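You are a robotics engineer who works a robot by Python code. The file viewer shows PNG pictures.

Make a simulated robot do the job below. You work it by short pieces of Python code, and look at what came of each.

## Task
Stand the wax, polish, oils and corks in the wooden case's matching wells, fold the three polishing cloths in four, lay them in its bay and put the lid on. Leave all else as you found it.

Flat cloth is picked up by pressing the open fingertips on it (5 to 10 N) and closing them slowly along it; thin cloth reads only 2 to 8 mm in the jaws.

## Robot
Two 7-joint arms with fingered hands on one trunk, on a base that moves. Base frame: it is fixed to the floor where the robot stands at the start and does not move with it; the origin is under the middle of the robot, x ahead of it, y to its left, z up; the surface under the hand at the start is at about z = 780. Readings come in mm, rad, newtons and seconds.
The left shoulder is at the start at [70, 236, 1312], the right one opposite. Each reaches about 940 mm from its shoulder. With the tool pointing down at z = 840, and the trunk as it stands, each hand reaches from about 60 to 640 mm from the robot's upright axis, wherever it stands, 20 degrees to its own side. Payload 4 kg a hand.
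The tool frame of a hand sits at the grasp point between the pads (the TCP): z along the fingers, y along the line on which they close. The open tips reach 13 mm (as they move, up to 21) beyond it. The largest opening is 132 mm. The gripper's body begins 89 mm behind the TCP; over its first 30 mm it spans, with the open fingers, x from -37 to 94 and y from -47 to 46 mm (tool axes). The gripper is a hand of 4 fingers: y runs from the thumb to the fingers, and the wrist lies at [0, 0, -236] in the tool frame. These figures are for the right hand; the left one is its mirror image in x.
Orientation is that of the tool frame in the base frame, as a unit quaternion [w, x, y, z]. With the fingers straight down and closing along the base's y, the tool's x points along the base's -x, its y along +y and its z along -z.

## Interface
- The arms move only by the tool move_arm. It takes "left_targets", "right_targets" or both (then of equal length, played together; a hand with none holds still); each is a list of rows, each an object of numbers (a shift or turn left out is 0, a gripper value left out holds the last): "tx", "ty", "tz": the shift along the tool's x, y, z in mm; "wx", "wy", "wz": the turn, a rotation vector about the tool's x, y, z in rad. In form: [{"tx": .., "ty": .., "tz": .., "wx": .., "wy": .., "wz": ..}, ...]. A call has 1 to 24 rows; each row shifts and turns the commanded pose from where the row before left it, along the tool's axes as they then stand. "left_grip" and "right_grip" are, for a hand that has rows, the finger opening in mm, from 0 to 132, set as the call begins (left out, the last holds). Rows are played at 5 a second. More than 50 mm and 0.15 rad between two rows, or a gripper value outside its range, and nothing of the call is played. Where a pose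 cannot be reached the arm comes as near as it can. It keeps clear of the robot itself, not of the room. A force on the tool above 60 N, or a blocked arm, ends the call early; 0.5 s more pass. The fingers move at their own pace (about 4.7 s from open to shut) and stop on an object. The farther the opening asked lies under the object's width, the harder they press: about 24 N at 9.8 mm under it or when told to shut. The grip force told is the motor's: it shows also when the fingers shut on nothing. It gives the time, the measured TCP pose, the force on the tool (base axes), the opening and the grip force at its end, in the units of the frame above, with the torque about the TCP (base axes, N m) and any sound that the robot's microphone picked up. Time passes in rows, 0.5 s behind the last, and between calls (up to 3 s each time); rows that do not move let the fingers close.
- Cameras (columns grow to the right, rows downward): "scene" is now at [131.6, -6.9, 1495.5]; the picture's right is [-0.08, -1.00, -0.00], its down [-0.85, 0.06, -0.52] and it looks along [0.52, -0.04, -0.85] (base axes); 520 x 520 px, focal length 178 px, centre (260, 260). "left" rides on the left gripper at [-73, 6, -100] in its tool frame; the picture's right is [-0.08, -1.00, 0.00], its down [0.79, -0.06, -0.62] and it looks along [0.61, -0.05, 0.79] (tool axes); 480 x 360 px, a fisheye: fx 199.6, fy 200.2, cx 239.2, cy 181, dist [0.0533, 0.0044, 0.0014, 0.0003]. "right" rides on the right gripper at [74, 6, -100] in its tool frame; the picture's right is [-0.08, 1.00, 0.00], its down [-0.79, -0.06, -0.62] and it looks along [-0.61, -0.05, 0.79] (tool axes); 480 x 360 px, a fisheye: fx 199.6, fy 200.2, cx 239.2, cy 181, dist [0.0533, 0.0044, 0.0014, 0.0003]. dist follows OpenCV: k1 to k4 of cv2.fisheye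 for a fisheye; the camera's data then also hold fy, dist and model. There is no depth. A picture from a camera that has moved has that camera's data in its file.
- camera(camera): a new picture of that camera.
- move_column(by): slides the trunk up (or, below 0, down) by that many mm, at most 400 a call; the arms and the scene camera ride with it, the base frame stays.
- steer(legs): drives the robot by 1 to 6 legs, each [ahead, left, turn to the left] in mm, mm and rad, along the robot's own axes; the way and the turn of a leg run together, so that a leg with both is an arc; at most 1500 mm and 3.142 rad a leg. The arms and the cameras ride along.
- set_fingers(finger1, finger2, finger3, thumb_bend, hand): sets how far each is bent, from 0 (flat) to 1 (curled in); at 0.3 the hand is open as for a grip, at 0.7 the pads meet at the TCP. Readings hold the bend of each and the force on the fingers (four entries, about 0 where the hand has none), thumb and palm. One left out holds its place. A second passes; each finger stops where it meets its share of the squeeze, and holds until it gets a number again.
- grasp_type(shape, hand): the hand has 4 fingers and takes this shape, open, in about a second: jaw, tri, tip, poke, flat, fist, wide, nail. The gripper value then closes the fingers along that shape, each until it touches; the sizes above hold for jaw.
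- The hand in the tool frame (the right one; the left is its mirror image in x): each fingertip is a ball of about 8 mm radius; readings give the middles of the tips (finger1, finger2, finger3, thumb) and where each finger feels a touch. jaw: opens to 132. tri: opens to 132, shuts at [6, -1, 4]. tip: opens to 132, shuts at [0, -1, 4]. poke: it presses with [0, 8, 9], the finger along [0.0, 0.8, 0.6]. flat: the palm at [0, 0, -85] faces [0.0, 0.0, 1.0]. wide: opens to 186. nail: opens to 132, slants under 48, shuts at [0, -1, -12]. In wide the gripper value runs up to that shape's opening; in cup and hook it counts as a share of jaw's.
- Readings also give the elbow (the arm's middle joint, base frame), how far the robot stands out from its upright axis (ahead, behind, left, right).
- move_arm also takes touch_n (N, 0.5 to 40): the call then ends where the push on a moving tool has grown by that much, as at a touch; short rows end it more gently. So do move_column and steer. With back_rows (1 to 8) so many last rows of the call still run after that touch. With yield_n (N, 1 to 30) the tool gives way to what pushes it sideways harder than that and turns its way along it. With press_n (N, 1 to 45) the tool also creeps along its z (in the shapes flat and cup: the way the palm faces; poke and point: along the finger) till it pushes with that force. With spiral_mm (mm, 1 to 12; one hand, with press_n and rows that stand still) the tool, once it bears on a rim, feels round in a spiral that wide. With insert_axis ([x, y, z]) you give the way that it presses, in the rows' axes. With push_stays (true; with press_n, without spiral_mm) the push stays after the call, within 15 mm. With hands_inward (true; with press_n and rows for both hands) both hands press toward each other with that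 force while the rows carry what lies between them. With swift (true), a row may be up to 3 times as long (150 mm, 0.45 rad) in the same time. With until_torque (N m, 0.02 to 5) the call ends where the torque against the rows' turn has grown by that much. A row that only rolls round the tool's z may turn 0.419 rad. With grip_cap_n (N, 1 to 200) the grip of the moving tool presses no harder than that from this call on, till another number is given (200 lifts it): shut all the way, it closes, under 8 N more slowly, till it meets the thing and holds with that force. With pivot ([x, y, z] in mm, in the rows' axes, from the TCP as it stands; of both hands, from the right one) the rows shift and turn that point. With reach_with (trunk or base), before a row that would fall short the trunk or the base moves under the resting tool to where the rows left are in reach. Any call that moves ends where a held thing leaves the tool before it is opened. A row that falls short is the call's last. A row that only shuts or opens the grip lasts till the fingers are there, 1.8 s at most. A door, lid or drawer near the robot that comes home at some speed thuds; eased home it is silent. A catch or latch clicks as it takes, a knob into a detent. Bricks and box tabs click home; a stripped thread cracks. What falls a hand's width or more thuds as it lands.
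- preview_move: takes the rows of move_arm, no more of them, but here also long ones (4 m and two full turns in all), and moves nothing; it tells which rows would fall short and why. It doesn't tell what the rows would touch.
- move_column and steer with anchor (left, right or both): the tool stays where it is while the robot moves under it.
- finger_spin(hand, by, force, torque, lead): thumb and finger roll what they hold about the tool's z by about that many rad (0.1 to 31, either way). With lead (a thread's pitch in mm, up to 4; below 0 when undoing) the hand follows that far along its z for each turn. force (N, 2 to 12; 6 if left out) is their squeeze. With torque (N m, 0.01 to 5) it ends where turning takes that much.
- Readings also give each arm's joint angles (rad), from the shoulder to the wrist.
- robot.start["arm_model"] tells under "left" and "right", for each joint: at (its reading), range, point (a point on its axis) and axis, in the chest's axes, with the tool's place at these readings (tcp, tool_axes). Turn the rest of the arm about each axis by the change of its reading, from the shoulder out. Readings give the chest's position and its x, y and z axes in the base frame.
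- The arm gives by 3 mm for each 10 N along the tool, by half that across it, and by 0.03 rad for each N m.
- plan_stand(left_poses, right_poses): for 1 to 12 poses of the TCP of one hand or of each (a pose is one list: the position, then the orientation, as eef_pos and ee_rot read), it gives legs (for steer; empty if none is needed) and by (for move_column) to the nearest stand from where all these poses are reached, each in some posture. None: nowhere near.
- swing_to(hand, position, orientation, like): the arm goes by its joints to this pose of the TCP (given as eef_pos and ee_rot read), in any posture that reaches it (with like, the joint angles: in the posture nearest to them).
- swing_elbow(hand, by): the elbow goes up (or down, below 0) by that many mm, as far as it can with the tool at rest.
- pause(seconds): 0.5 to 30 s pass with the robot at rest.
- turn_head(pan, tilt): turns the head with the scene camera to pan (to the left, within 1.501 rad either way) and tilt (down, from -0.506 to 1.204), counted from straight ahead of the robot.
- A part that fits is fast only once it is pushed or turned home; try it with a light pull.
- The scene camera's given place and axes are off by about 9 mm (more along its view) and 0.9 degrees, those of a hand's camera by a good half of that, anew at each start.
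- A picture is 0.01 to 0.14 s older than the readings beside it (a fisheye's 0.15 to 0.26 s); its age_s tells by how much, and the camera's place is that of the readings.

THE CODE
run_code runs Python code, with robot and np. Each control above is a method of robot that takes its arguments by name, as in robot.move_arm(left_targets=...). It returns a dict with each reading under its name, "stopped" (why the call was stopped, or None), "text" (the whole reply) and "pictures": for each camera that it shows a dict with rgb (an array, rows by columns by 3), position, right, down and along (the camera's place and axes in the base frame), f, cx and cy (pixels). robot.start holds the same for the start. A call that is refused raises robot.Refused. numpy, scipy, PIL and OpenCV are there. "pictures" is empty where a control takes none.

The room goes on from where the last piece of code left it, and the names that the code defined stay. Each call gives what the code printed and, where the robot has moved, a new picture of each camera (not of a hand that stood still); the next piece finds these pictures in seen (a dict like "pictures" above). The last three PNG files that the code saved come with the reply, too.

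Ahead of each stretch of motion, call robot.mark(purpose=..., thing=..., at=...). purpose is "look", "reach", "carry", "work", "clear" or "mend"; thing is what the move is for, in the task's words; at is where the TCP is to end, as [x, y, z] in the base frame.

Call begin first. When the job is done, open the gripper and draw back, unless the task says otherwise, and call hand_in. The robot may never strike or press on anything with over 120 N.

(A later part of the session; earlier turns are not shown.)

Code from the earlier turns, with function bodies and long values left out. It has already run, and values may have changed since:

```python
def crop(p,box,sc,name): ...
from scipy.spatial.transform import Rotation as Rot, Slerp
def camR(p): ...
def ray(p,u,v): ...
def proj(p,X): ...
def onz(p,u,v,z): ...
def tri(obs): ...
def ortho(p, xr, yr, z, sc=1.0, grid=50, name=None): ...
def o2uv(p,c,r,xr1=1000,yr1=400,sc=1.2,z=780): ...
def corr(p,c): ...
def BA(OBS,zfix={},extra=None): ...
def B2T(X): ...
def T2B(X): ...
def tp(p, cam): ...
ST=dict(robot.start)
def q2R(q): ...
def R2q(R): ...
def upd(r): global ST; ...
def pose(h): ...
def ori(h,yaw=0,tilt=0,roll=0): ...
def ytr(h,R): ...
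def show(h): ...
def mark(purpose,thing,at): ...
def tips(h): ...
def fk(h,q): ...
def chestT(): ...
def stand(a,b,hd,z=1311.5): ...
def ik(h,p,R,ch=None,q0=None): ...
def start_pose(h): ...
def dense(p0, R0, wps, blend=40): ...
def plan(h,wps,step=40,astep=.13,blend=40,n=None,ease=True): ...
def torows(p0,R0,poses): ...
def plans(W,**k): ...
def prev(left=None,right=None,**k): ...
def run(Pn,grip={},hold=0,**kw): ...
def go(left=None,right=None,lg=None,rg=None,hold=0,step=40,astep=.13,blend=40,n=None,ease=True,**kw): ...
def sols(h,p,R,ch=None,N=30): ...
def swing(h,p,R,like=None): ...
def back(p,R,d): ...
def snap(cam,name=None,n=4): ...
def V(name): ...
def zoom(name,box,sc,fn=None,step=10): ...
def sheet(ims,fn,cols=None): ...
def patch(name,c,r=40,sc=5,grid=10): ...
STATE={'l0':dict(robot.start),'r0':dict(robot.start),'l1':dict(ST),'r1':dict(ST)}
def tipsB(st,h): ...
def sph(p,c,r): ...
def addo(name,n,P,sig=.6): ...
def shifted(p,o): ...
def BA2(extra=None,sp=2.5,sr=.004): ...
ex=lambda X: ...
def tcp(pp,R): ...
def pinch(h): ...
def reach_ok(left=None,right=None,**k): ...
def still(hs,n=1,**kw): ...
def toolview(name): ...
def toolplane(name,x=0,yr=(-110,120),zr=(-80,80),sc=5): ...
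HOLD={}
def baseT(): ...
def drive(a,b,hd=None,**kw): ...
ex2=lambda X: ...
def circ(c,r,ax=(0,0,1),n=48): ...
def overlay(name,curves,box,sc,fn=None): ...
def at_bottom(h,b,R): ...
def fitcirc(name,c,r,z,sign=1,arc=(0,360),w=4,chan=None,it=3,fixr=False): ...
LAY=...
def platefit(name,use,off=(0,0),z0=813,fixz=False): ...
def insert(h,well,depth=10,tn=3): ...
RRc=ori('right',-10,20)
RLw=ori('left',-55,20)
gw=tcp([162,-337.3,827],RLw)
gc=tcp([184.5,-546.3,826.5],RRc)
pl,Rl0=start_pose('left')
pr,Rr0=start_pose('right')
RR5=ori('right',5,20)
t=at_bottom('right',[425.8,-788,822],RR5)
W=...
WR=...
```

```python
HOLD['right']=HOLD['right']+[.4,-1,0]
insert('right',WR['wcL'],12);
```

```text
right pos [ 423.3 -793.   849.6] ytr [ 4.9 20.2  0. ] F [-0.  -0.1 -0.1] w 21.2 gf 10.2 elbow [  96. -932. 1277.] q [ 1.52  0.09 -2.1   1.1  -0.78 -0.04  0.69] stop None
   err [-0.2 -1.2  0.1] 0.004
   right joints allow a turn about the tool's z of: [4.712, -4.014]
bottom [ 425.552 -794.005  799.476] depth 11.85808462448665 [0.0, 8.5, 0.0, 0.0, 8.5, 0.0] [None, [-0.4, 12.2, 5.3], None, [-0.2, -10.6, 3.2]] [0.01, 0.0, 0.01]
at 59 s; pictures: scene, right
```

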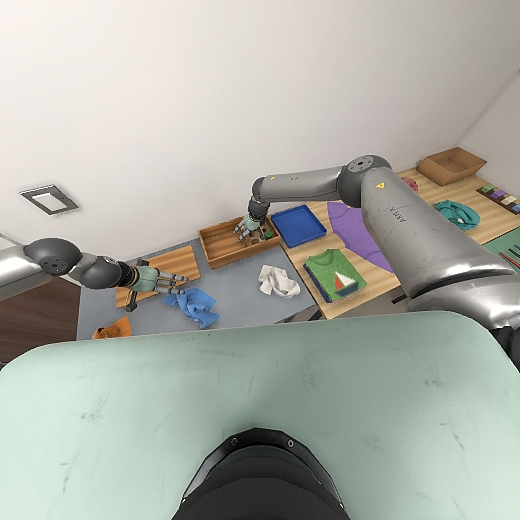

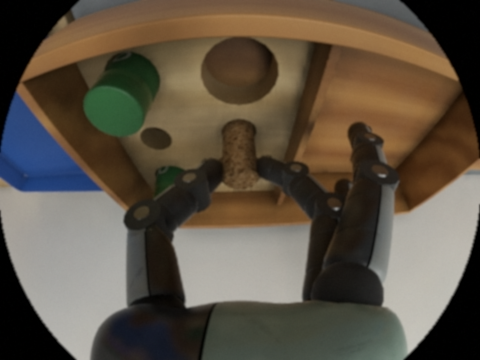

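```python
pr,Rr0=start_pose('right'); pl,Rl0=start_pose('left')
mark('clear','cork',[170,-900,950])
run({'right':[(pr+[0,0,-3],Rr0),(pr+[0,0,-4],Rr0)]},grip={'right':33})
pr,Rr0=start_pose('right')
HOLD['left']=HOLD['left']+[-.7,0,.3]
RL5=ori('left',-25,20); t=at_bottom('left',[480.3,-788.3,823],RL5)
W=dict(right=[(pr+[-5,0,85],Rr0),(np.array([170,-900,950]),ori('right',10,20))])
if reach_ok(**W):
    go(**W,rg=64)
    W=dict(left=[(np.array([400,-680,940]),RL5),(t+[-10,8,55],RL5),(t,RL5)])
    if reach_ok(**W):
        mark('carry','wax',t+[0,0,-20]); go(**W,hold=1)
        snap('left','l12'); STATE['l12']=dict(ST)
        p_,R=pose('left'); b=p_+R.apply(HOLD['left']); print(b)
        ortho(V('l12'),(340,540),(-910,-730),813,4,10,'a.png')
        overlay('l12',[(circ(b,25.7),'red'),(circ([b[0],b[1],813.5],26.6),'cyan')],(170,40,330,215),5,'b.png')
```

```text
right pos [ 423.5 -792.4  845.7] ytr [ 4.9 20.2  0. ] F [-0.1 -0.1 -0.2] w 25.0 gf 0.1 elbow [  97. -930. 1274.] q [ 1.51  0.08 -2.11  1.09 -0.78 -0.04  0.68] stop None
   err [ 0.1 -0.7  0.2] 0.004
   right joints allow a turn about the tool's z of: [4.712, -4.014]
right pos [ 168.9 -901.3  949.8] ytr [ 9.9 20.3 -0. ] F [-0.2 -0.   0. ] w 63.5 gf 0.0 elbow [  -90. -1132.  1359.] q [ 1.84  0.89 -2.16  2.23 -0.9  -0.33  0.72] stop None
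   err [-1.1 -1.3 -0.2] 0.006
   right joints allow a turn about the tool's z of: [2.269, -3.665]
left pos [ 480.  -788.3  872.7] ytr [-25.  20.  -0.] F [-0.7  0.5 -0.9] w 46.6 gf 10.3 elbow [ 231. -511. 1243.] q [ 1.39 -0.01 -1.76  0.72 -1.03 -0.19  0.61] stop None
   err [ 0.9  0.7 -0.3] 0.001
   left joints allow a turn about the tool's z of: [4.189, -4.712]
[ 481.116 -787.618  822.671]
at 66 s; pictures: scene, right, left, a.png, b.png
```

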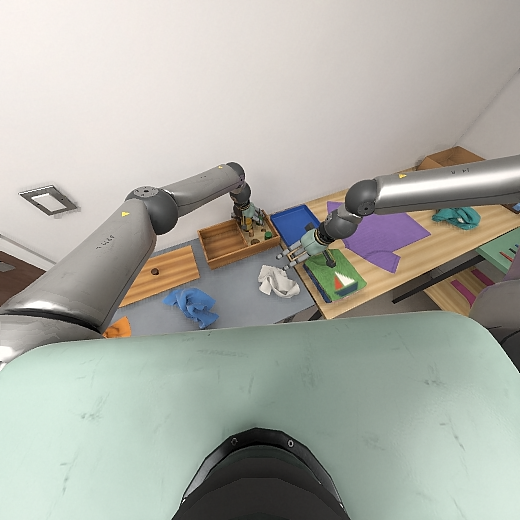

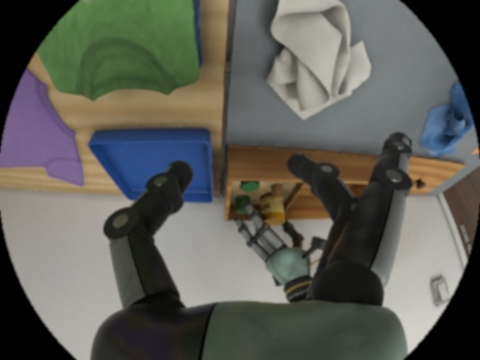

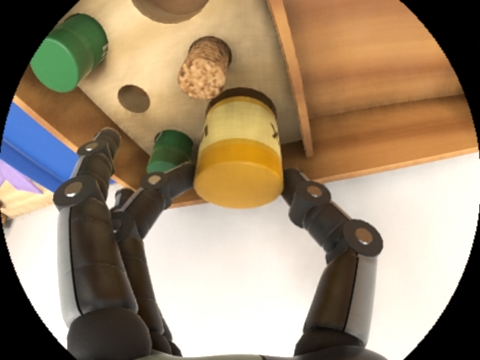

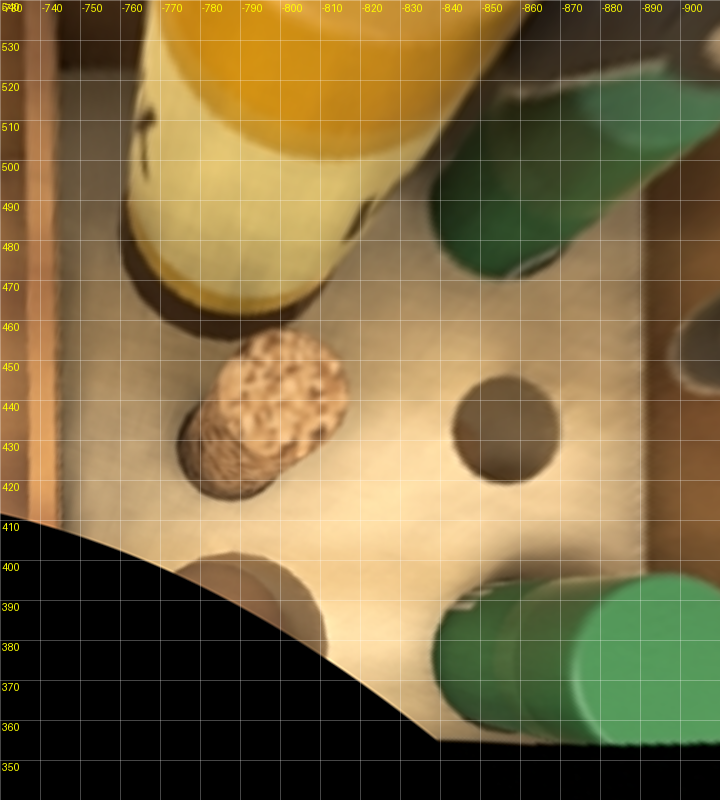

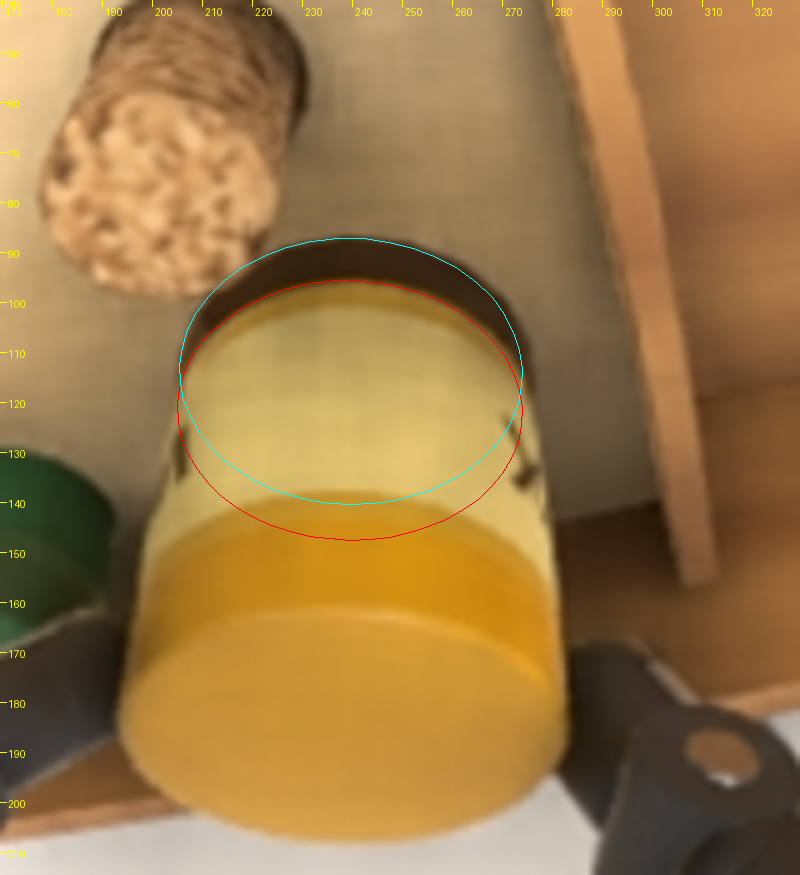

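```python
WL=platefit('l12',dict(wcR=(0,360),wcL=(70,200),wpol=(-90,30),wwax=(90,180)),(2.5,0)); print(WL['wwax'],WL['wcR'])
if np.linalg.norm(WL['wwax'][:2]-b[:2])<2.5: insert('left',WL['wwax'],12)
```

```text
wcR [ 432.545 -856.483   13.507    0.081]
   wcL [ 427.742 -787.071   12.9      0.135]
   wpol [ 379.178 -788.566   22.8      0.133]
   wwax [ 481.524 -786.344   26.5      0.143]
plate [  1.992   0.782 814.396   0.003] 2.6720671614215994
[ 480.527 -786.326  814.396] [ 432.409 -854.56   814.396]
left pos [ 478.3 -787.2  863.5] ytr [-25.1  20.    0. ] F [-0.4  0.3  0.1] w 46.6 gf 10.6 elbow [ 230. -510. 1238.] q [ 1.38 -0.01 -1.76  0.71 -1.01 -0.19  0.6 ] stop stopped in row 5 (left hand): the force on the tool changed by as much as was asked; the commanded pose now lies on the row's line, as far along as the tool got
   err [-0.2  0.6 10.7] 0.002
   left joints allow a turn about the tool's z of: [4.189, -4.712] | stopped in row 5 (left hand): the force on the tool changed by as much as was asked; the commanded pose now lies on the row's line, as far along as the tool got
bottom [ 479.512 -786.432  813.472] depth 0.9243214976653462 [0.0, 9.2, 0.0, 0.0, 9.0, 0.1] [None, [-0.3, 24.7, 5.2], None, [-0.5, -26.4, 4.6]] [-0.07, -0.06, -0.04]
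at 68 s; pictures: scene, left
```

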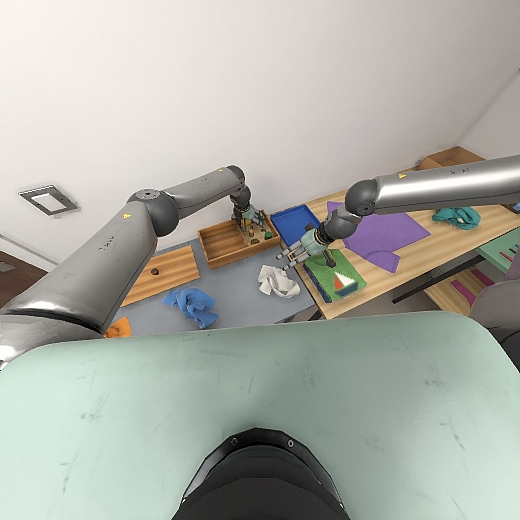

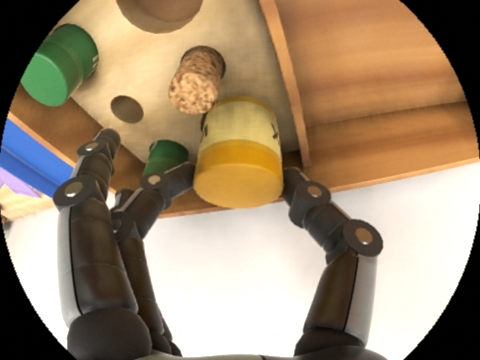

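```python
snap('left','l13'); STATE['l13']=dict(ST)
p_,R=pose('left'); b=p_+R.apply(HOLD['left'])
for n,arc in dict(wcR=(0,360),wcL=(70,200),wpol=(-90,30)).items(): print(n,fitcirc('l13',np.array(LAY[n][:2])+[2.5,0],LAY[n][2],813.5,arc=arc))
ortho(V('l13'),(400,530),(-880,-740),813.5,7,10,'a.png')
overlay('l13',[(circ(b,25.7),'red')],(185,70,295,160),9,'b.png')
```

```text
wcR [ 432.241 -858.488   13.461    0.087]
wcL [ 427.978 -789.995   13.493    0.063]
wpol [ 378.394 -790.445   23.42     0.096]
at 68 s; pictures: a.png, b.png
```

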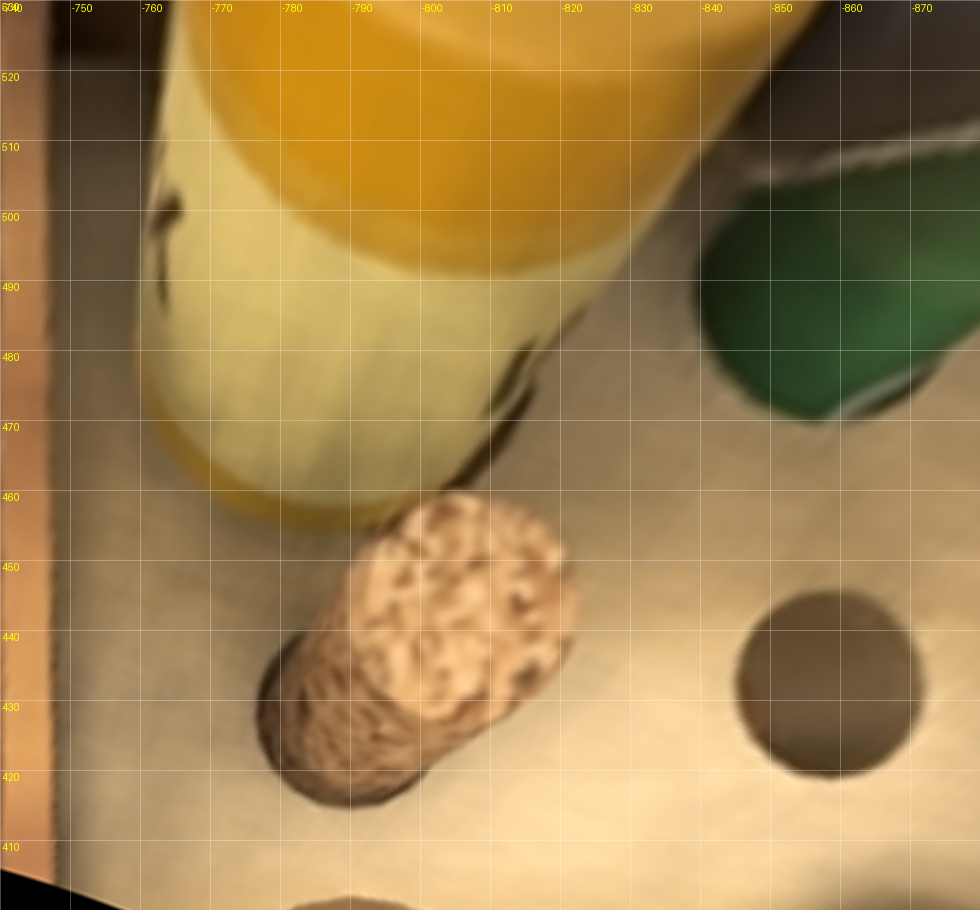

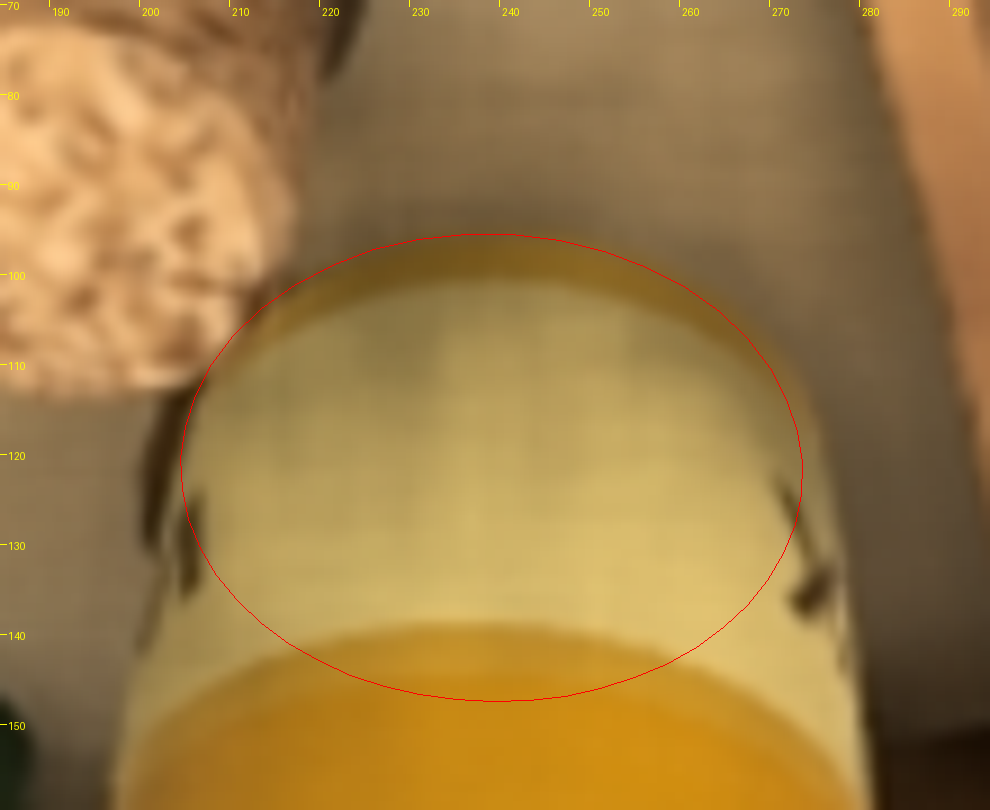

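```python
p0,R0=pose('left')
r=go(left=[(p0+[.4,-1.5,1.5],R0),(p0+[.8,-3.3,1],R0),(p0+[.8,-3.3,-11],R0)],step=3,ease=False,blend=1,touch_n=3.5)
p_,R=pose('left'); b=p_+R.apply(HOLD['left']); print(b,ST['left_finger forces'],ST['left_touch'])
```

```text
left pos [ 479.9 -790.5  851.8] ytr [-25.  20.  -0.] F [-0.3  0.5 -1. ] w 46.6 gf 9.6 elbow [ 223. -521. 1231.] q [ 1.35 -0.04 -1.77  0.64 -0.99 -0.18  0.57] stop None
   err [ 0.7 -0.1 -0.7] 0.002
   left joints allow a turn about the tool's z of: [4.189, -4.712]
[ 481.018 -789.799  801.771] [0.1, 8.9, 0.0, 0.0, 8.9, 0.1] [None, [0.1, 25.1, 5.3], None, [-0.9, -25.6, 3.7]]
at 69 s; pictures: scene, left
```

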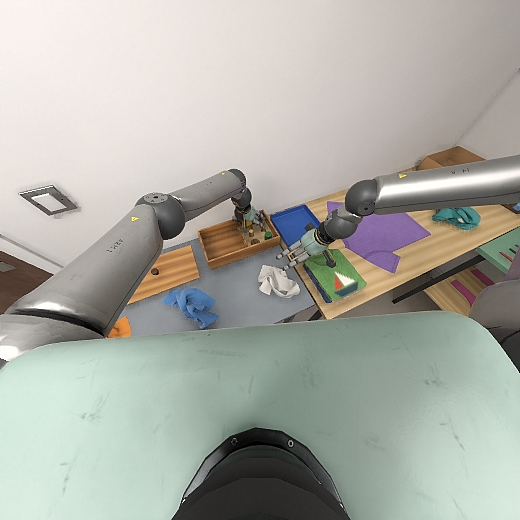

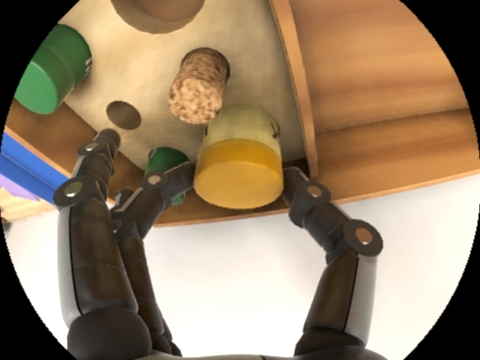

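```python
def via(st,p,R):
    # pose (p,R) as wanted at stand st=(a,b,heading) -> the same arm pose at the present stand
    (a0,b0),h0=baseT(); M=Rot.from_euler('z',h0-st[2],degrees=True)
    return M.apply(np.array(p,float)-[st[0],st[1],0])+[a0,b0,0], M*R
pl,Rl0=start_pose('left')
mark('clear','wax',pl+[0,0,80])
run({'left':[(pl+[0,0,-1],Rl0),(pl+[0,0,-2],Rl0),(pl+[0,0,-2],Rl0)]},grip={'left':56})
pl,Rl0=start_pose('left')
S2=(-310,-440,10)
RLc=ori('left',-15,20); RRp=ori('right',20,20)
gc=tcp([32.5,-62.8,826.5],RLc); gp=tcp([53.3,-427.4,824.5],RRp)
A=via(S2,back(gc,RLc,100),RLc); Bq=via(S2,back(gp,RRp,100),RRp); print(A[0],Bq[0])
W=dict(left=[(pl+[-5,0,85],Rl0),A],right=[Bq])
print(reach_ok(left=W['left']+[via(S2,gc,RLc)],right=W['right']+[via(S2,gp,RRp)]),reach_ok(**W))
```

```text
left pos [ 479.8 -790.9  849.3] ytr [-25.  20.  -0.] F [-0.5  0.4  0.1] w 55.0 gf 0.1 elbow [ 223. -523. 1229.] q [ 1.35 -0.05 -1.77  0.63 -0.98 -0.17  0.56] stop None
   err [ 0.7 -0.5 -1.2] 0.002
   left joints allow a turn about the tool's z of: [4.189, -4.712]
[ 229.351 -378.363  924.698] [  65.42  -726.474  922.698]
True True
at 71 s; pictures: scene, left
```

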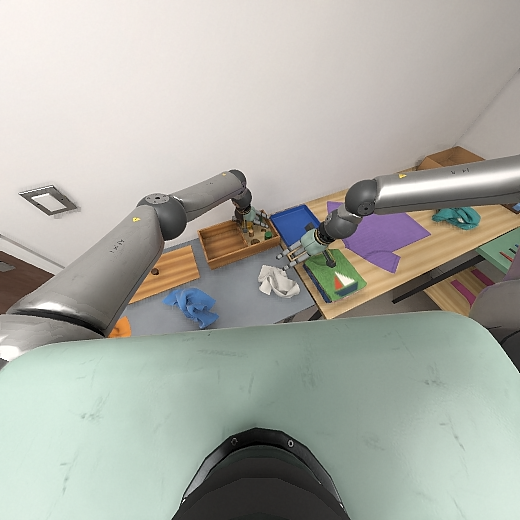

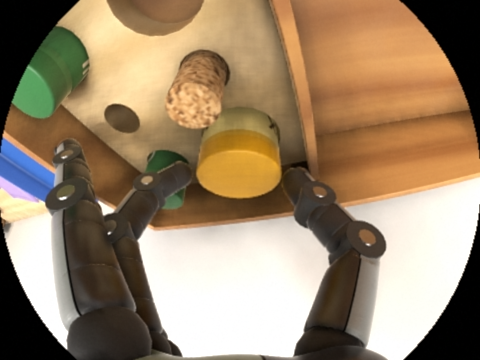

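```python
mark('reach','polish and cork',gp)
go(**W)
drive(*S2)
snap('left','l14'); snap('right','r14'); snap('scene','s14'); STATE['l14']=STATE['r14']=dict(ST)
sheet([patch('l14',(32,-63,835),50,5),patch('r14',(53,-427,833),50,5),patch('l14',(32,-63,780),50,5),patch('r14',(53,-427,780),50,5)],'a.png',2)
```

```text
left pos [ 228.2 -378.8  922.9] ytr [-43.  20.  -0.] F [-0.2  0.4  0.4] w 55.1 gf 0.1 elbow [  54.  -50. 1300.] q [ 1.33  1.58 -1.74  2.43 -0.94 -0.42  0.25] stop None
   err [-1.1 -0.4 -1.8] 0.007
right pos [  65.7 -727.9  922.5] ytr [-8.8 20.2  0. ] F [ 0.1 -0.3 -0.3] w 63.5 gf 0.1 elbow [ 102. -909. 1362.] q [ 1.76  0.02 -2.14  2.46 -1.27 -0.59  2.23] stop None
   err [ 0.3 -1.4 -0.2] 0.008
   left joints allow a turn about the tool's z of: [3.142, -2.618] | right joints allow a turn about the tool's z of: [0.698, -5.236]
base (array([-309.074, -439.016]), np.float64(9.231157284331843)) None
left pos [ -0.7 -57.9 922.9] ytr [-15.   20.1  -0. ] F [-0.9  0.4  0. ] w 55.1 gf 0.0 elbow [-309.  151. 1300.] q [ 1.33  1.58 -1.74  2.43 -0.94 -0.42  0.25] stop None
right pos [  20.  -441.7  922.6] ytr [19.3 20.2  0. ] F [-0.2 -0.3 -0.1] w 63.5 gf 0.1 elbow [ 137. -586. 1362.] q [ 1.76  0.02 -2.14  2.46 -1.27 -0.59  2.23] stop None
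at 78 s; pictures: scene, right, left, a.png
```

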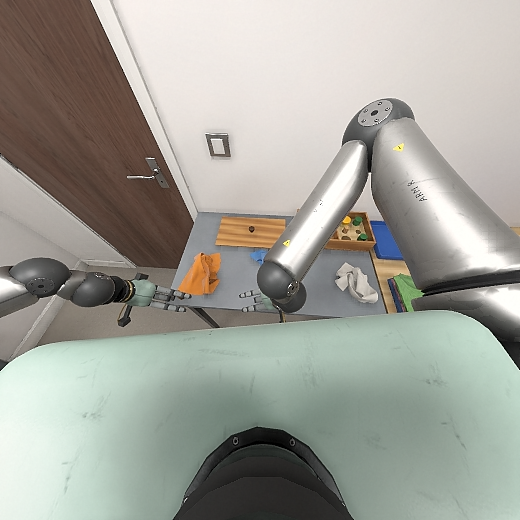

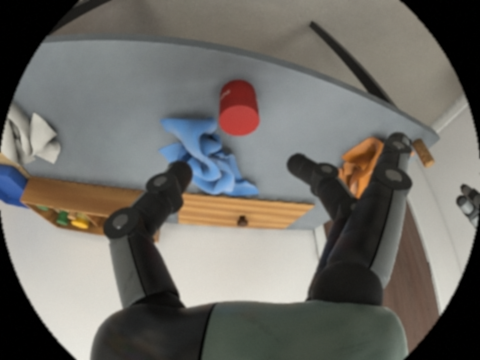

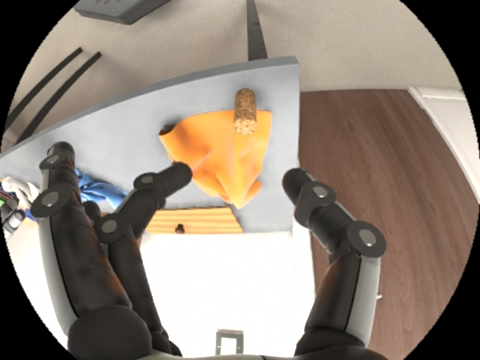

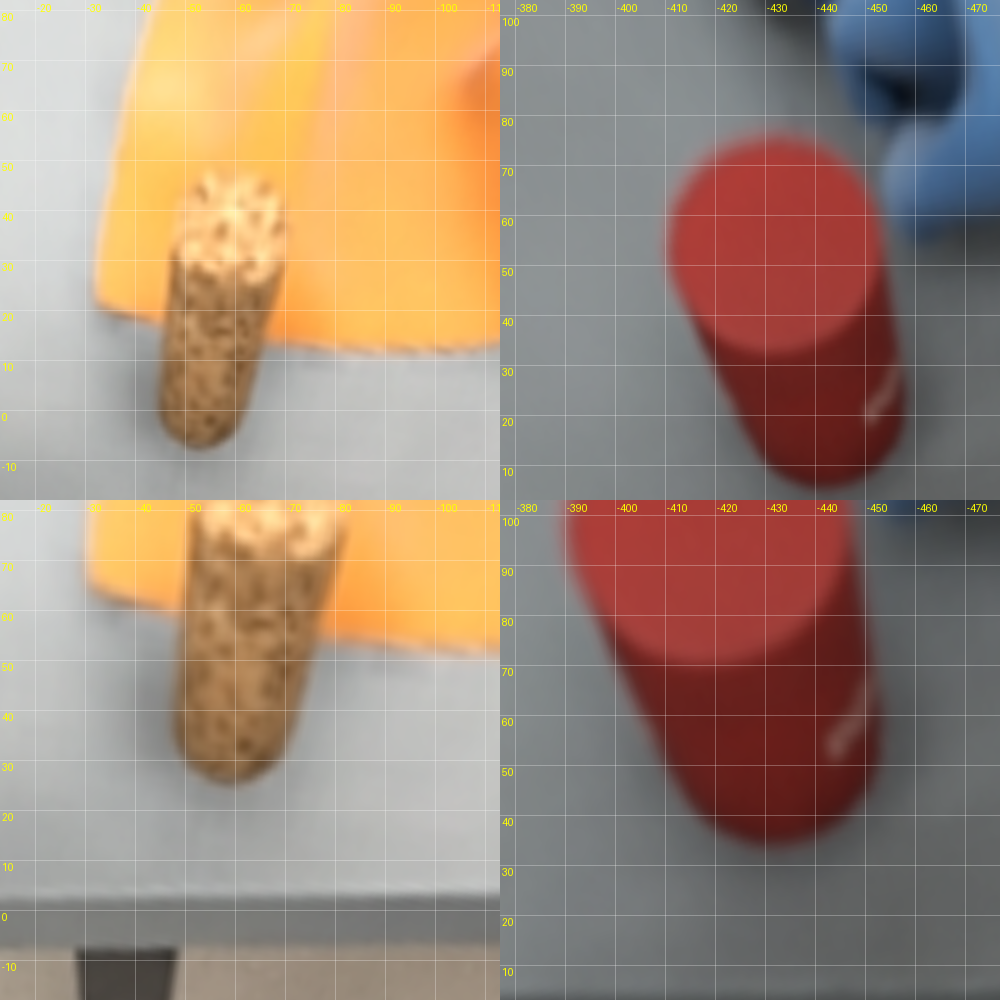

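```python
gc=tcp([36.3,-58.7,827],RLc); gp=tcp([54.5,-432,825],RRp)
W=dict(left=[(back(gc,RLc,40),RLc),(gc,RLc)],right=[(back(gp,RRp,40),RRp),(gp,RRp)])
if reach_ok(**W,n=6):
    go(**W,n=6,lg=42,hold=1)
    print(pinch('left'),pinch('right'))
    snap('left','l15'); snap('right','r15'); STATE['l15']=STATE['r15']=dict(ST)
    sheet([patch('l15',(36,-59,835),40,6),patch('r15',(54,-432,833),40,6),patch('l15',(36,-59,780),40,6),patch('r15',(54,-432,780),40,6)],'a.png',2)
```

```text
left pos [ 34.6 -59.8 831.2] ytr [-15.1  20.1   0.1] F [-0.7  0.3  0.2] w 42.2 gf 0.0 elbow [-249.  149. 1265.] q [ 1.15  1.38 -1.83  2.18 -0.64 -0.5   0.09] stop None
   err [ 0.1 -0.5 -0. ] 0.003
right pos [  52.9 -432.2  829.4] ytr [19.9 20.2 -0.1] F [-0.2  0.1 -0.1] w 63.5 gf 0.0 elbow [ 145. -621. 1279.] q [ 1.54  0.12 -2.27  2.18 -1.08 -0.76  1.82] stop None
   err [ 0.2 -0.6  0.2] 0.004
   left joints allow a turn about the tool's z of: [3.142, -2.793] | right joints allow a turn about the tool's z of: [1.396, -4.887]
[ 36.375 -59.205 826.975] [  54.693 -432.634  825.179]
at 80 s; pictures: scene, right, left, a.png
```

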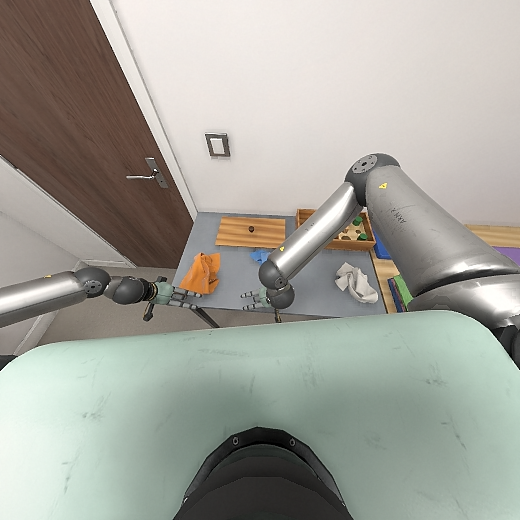

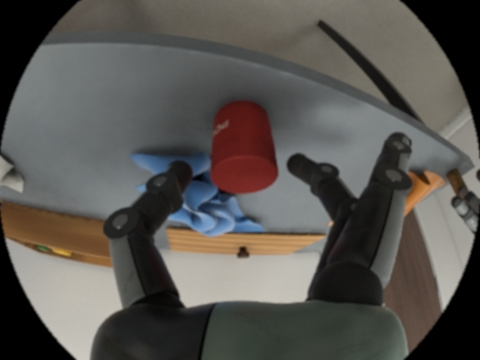

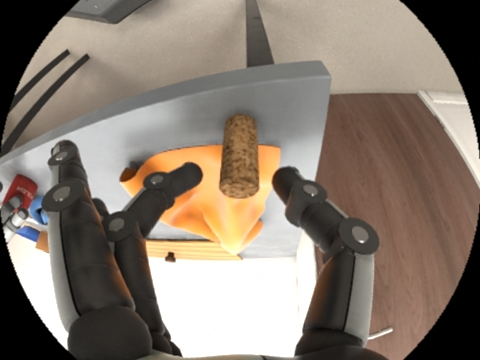

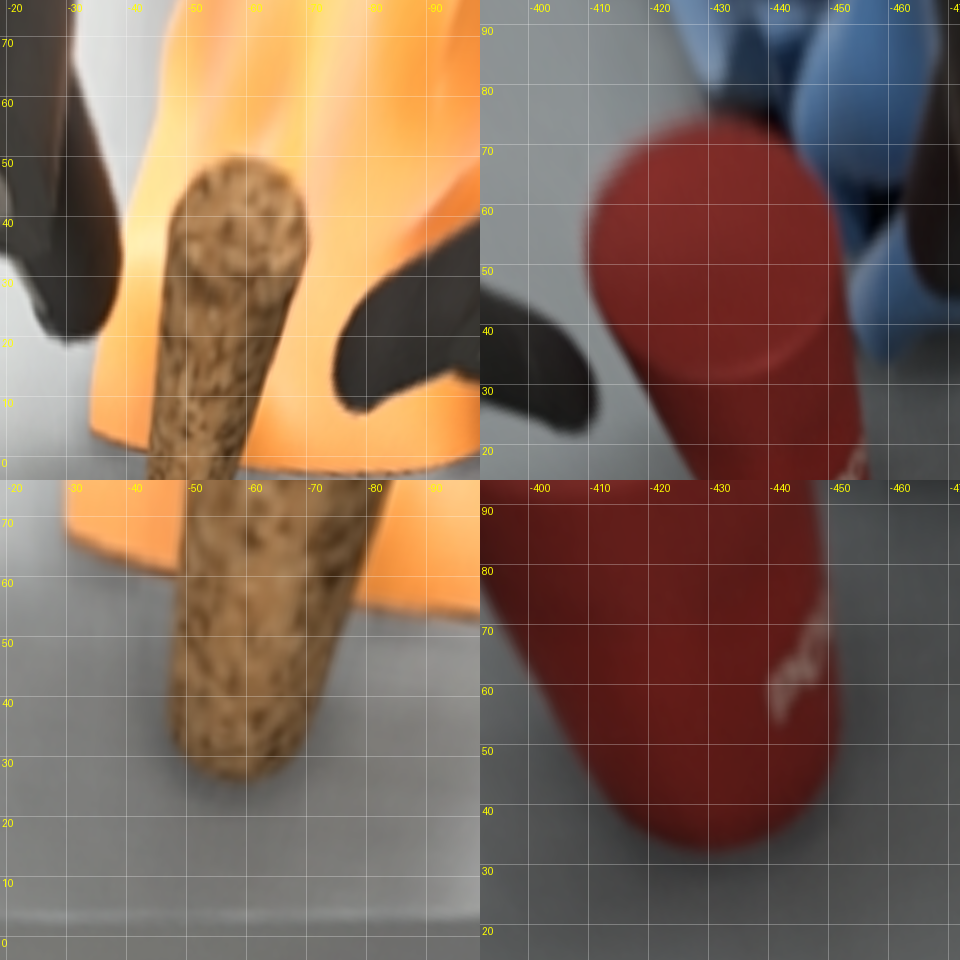

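```python
pl,Rl0=start_pose('left'); pr,Rr0=start_pose('right')
run({'left':[(pl+[1,.5,0],Rl0)],'right':[(pr+[-1.3,1.6,0],Rr0)]},grip={'left':13,'right':34},grip_cap_n=10)
still(['left','right'],3)
print(ST['left_finger forces'],ST['right_finger forces'])
for h,c in [('left',(37.6,-58.6)),('right',(53.2,-430.7))]:
    p_,R=pose(h); v=R.inv().apply(np.r_[c,780.5]-p_); v[1]=np.mean(np.array(ST[h+'_fingertips'])[[1,3],1])-(h=='right'); HOLD[h]=v
print(HOLD)
S1=(-225,-570,-18.5)
pl,Rl0=start_pose('left'); pr,Rr0=start_pose('right')
RR6=ori('right',-5,20); RL6=ori('left',-35,20)
A=via(S1,[280,-400,935],RL6); Bq=via(S1,[350,-790,935],RR6); print(A[0],Bq[0])
W=dict(left=[(pl+[0,0,70],Rl0),A],right=[(pr+[0,0,80],Rr0),Bq])
if ST['left_finger_force']>7 and ST['right_finger_force']>7 and reach_ok(**W):
    mark('carry','polish',[376,-788,850]); go(**W); drive(*S1)
```

```text
left pos [ 35.5 -58.8 830.9] ytr [-15.1  20.1   0.1] F [-0.7  0.4  0.2] w 22.1 gf 6.9 elbow [-248.  148. 1265.] q [ 1.15  1.38 -1.83  2.17 -0.65 -0.5   0.08] stop None
   err [-0.1 -0.  -0.3] 0.003
right pos [  51.9 -430.1  828.6] ytr [19.9 20.1 -0.2] F [-0.   0.2 -0.4] w 43.4 gf 0.1 elbow [ 145. -619. 1278.] q [ 1.53  0.11 -2.27  2.18 -1.08 -0.76  1.82] stop None
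   err [ 0.5 -0.1 -0.6] 0.004
   left joints allow a turn about the tool's z of: [3.142, -2.793] | right joints allow a turn about the tool's z of: [1.222, -4.887]
left pos [ 35.4 -58.9 831. ] ytr [-15.1  20.1   0.1] F [-0.5 -0.   0. ] w 21.3 gf 9.0 elbow [-249.  149. 1265.] q [ 1.15  1.38 -1.83  2.18 -0.65 -0.5   0.09] stop None
   err [-0.1 -0.1 -0.2] 0.003
right pos [  51.8 -430.3  828.9] ytr [19.9 20.1 -0.2] F [-0.2  0.1 -0.4] w 39.7 gf 9.9 elbow [ 145. -619. 1278.] q [ 1.53  0.11 -2.27  2.18 -1.08 -0.76  1.83] stop None
   err [ 0.4 -0.3 -0.3] 0.004
   left joints allow a turn about the tool's z of: [3.142, -2.793] | right joints allow a turn about the tool's z of: [1.222, -4.887]
[0.1, 6.4, 0.0, 0.0, 6.5, 0.0] [0.0, 8.5, 0.0, 0.0, 8.4, 0.0]
{'left': array([-15.438,  -1.15 ,  48.125]), 'right': array([15.544, -2.05 , 45.852])}
[ 58.975 -53.712 935.   ] [ 302.411 -366.344  935.   ]
left pos [ 59.3 -54.2 935.1] ytr [-7.3 19.9  0. ] F [-0.6  0.   0.1] w 21.5 gf 9.7 elbow [-249.  151. 1292.] q [ 1.39  1.41 -1.69  2.33 -1.06 -0.4   0.5 ] stop None
   err [ 0.3 -0.5  0.1] 0.002
right pos [ 303.3 -366.9  935.1] ytr [22.6 20.2  0.2] F [-0.3  0.2 -1.2] w 39.0 gf 9.8 elbow [ 146. -658. 1356.] q [ 1.75  0.23 -2.08  1.59 -0.94 -0.16  1.12] stop None
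   err [ 0.8 -0.5  0.1] 0.005
   left joints allow a turn about the tool's z of: [3.491, -2.443] | right joints allow a turn about the tool's z of: [2.094, -4.363]
base (array([-222.831, -572.056]), np.float64(-18.328112661460754)) None
left pos [ 280.6 -400.5  934.9] ytr [-35.2  19.9   0. ] F [-0.4  0.6 -0.1] w 21.5 gf 9.9 elbow [ 104.  -75. 1292.] q [ 1.39  1.41 -1.69  2.32 -1.06 -0.4   0.5 ] stop None
right pos [ 349.7 -790.8  934.7] ytr [-5.3 20.1  0.1] F [-0.  -0.4 -1. ] w 39.0 gf 9.6 elbow [  75. -974. 1356.] q [ 1.75  0.23 -2.08  1.59 -0.94 -0.16  1.12] stop None
at 86 s; pictures: scene, right, left
```

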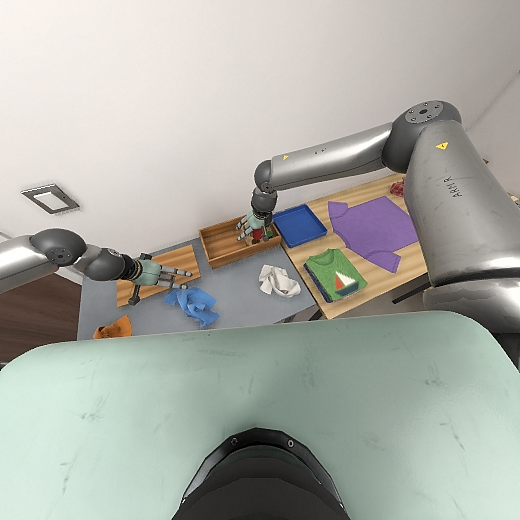

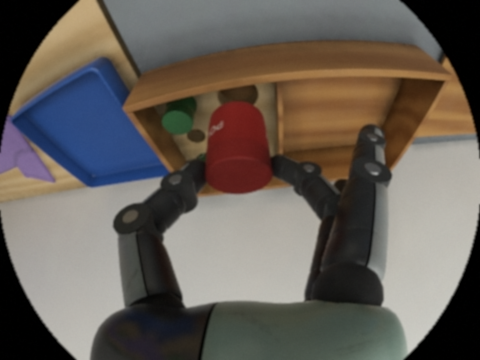

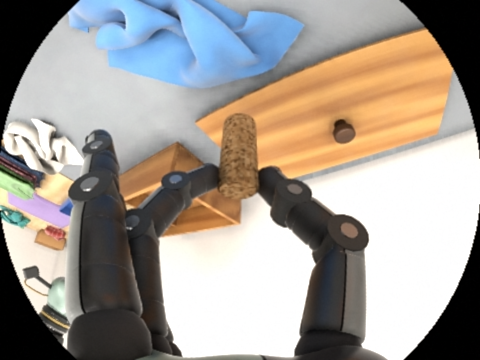

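```python
t=at_bottom('right',[376.3,-793,821],RR6)
W=dict(right=[(t+[0,0,50],RR6),(t,RR6)])
if reach_ok(**W):
    go(**W,hold=2,step=25,blend=15)
    snap('right','r16'); STATE['r16']=dict(ST)
    p_,R=pose('right'); b=p_+R.apply(HOLD['right']); print(b)
    ortho(V('r16'),(340,480),(-900,-730),812,5,10,'a.png')
    overlay('r16',[(circ(b,21.5),'red'),(circ(b+[0,0,52.5],21.5),'red'),(circ([b[0],b[1],812],22.8),'cyan')],(170,70,310,215),6,'b.png')
```

```text
right pos [ 375.2 -790.6  869.8] ytr [-5.2 20.2 -0. ] F [-0.3  0.1 -1. ] w 39.0 gf 9.3 elbow [  88. -952. 1307.] q [ 1.61  0.16 -2.12  1.38 -0.85 -0.17  1.02] stop None
   err [-0.2  0.2  0.4] 0.005
   right joints allow a turn about the tool's z of: [5.061, -4.189]
[ 376.252 -792.795  821.401]
at 88 s; pictures: scene, right, a.png, b.png
```

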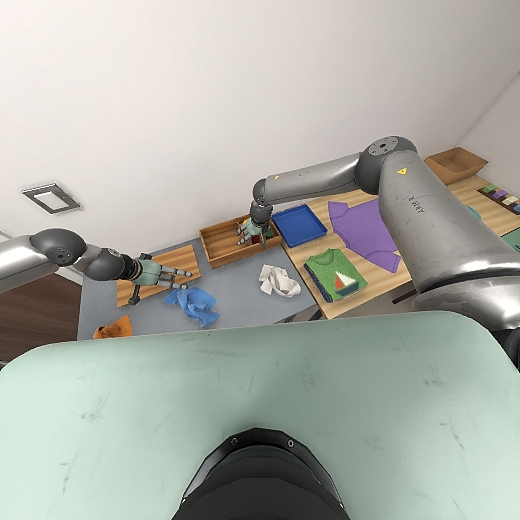

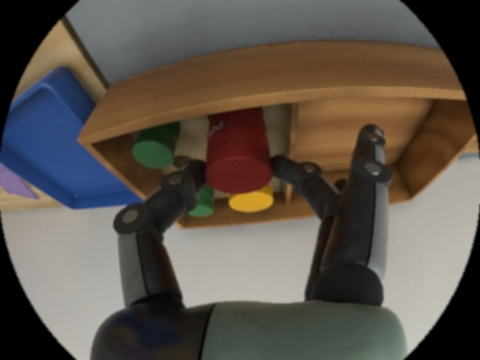

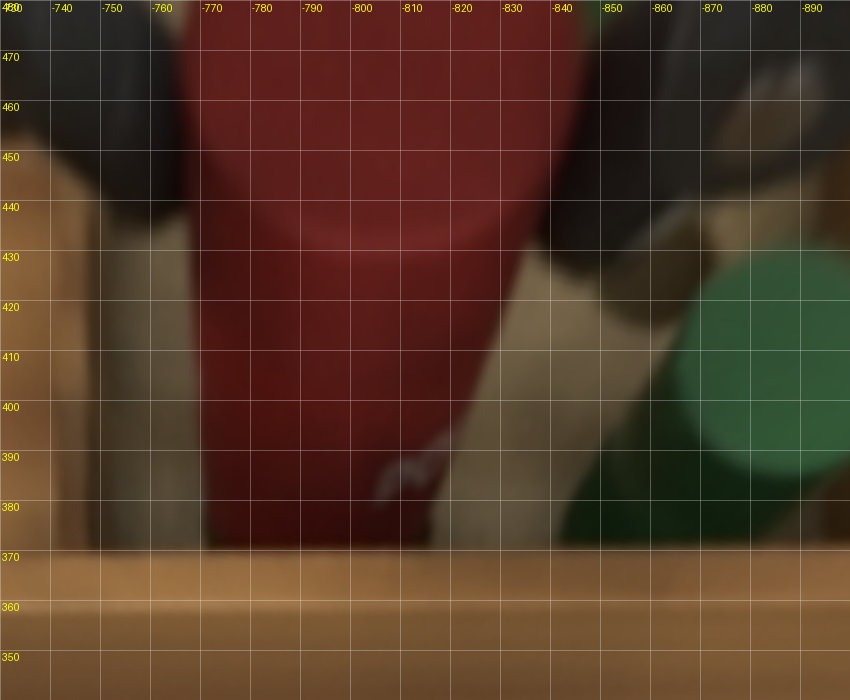

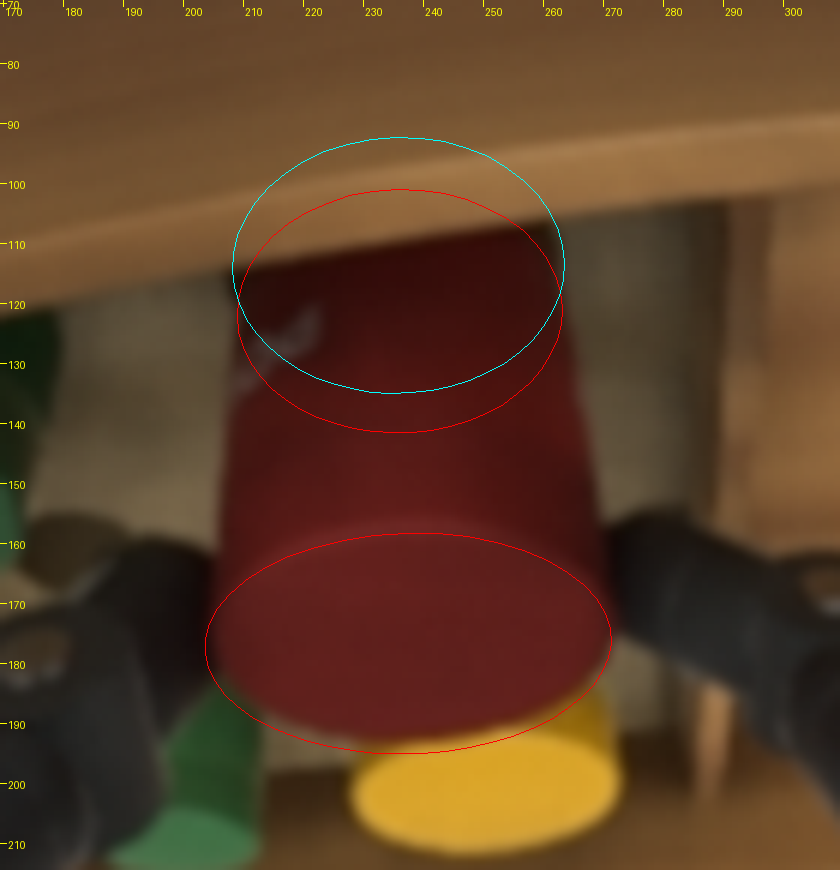

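```python
insert('right',[375.7,-793.0,811.5],12);
```

```text
right pos [ 375.  -790.9  847.2] ytr [-5.2 20.2 -0. ] F [ 0.   0.1 -1. ] w 39.0 gf 10.4 elbow [  90. -947. 1295.] q [ 1.57  0.14 -2.16  1.35 -0.81 -0.18  1.  ] stop None
   err [ 0.2  0.2 -0.3] 0.005
   right joints allow a turn about the tool's z of: [4.887, -4.189]
bottom [ 376.062 -793.048  798.801] depth 12.69883528955188 [0.0, 8.3, 0.0, 0.0, 8.5, 0.1] [None, [-0.3, 21.3, 5.7], None, [-0.2, -21.5, 4.6]] [0.0, 0.01, 0.0]
at 90 s; pictures: scene, right
```

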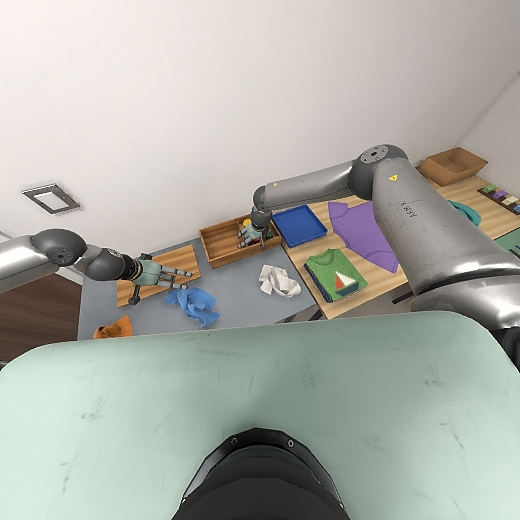

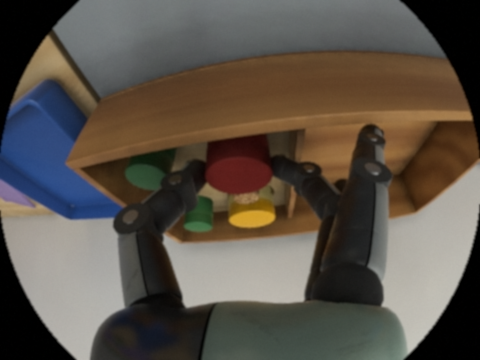

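```python
pr,Rr0=start_pose('right')
mark('clear','polish',[170,-900,950])
run({'right':[(pr+[0,0,-1],Rr0),(pr+[0,0,-2],Rr0),(pr+[0,0,-2],Rr0)]},grip={'right':50})
pr,Rr0=start_pose('right')
RL7=ori('left',-25,20); t=at_bottom('left',[432,-856.8,823],RL7)
W=dict(right=[(pr+[0,0,85],Rr0),(np.array([150,-900,950]),ori('right',10,20))])
if reach_ok(**W):
    go(**W)
    W=dict(left=[(np.array([380,-720,945]),RL7),(t+[-5,8,65],RL7),(t,RL7)])
    if reach_ok(**W):
        mark('carry','cork',t+[0,0,-20]); go(**W,hold=2,blend=25)
        snap('left','l17'); STATE['l17']=dict(ST)
        p_,R=pose('left'); b=p_+R.apply(HOLD['left']); print(b)
        ortho(V('l17'),(350,520),(-900,-750),814,5,10,'a.png')
        overlay('l17',[(circ(b,11.5),'red'),(circ(b+[0,0,54.5],11.5),'red'),(circ([b[0],b[1],814],13.2),'cyan')],(195,85,285,205),7,'b.png')
```

```text
right pos [ 375.1 -790.6  846. ] ytr [-5.2 20.2 -0. ] F [-0.1  0.  -0.2] w 49.6 gf 0.1 elbow [  90. -946. 1294.] q [ 1.57  0.14 -2.16  1.34 -0.8  -0.18  1.  ] stop None
   err [0.3 0.5 0.5] 0.005
   right joints allow a turn about the tool's z of: [4.887, -4.189]
right pos [ 149.7 -900.5  950.3] ytr [10.  20.5  0. ] F [-0.1  0.1 -0.4] w 49.7 gf 0.1 elbow [ -105. -1136.  1357.] q [ 1.86  0.94 -2.17  2.29 -0.92 -0.36  0.72] stop None
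   err [-0.3 -0.5  0.3] 0.008
   right joints allow a turn about the tool's z of: [2.269, -3.665]
left pos [ 430.2 -857.4  874.4] ytr [-25.3  20.1   0.2] F [-0.7  0.4  0. ] w 21.7 gf 10.6 elbow [ 191. -574. 1242.] q [ 1.38 -0.23 -1.8   0.55 -1.04 -0.16  0.67] stop None
   err [ 0.4 -0.4  0.9] 0.005
   left joints allow a turn about the tool's z of: [4.189, -4.189]
[ 432.536 -857.106  823.902]
at 98 s; pictures: scene, right, left, a.png, b.png
```

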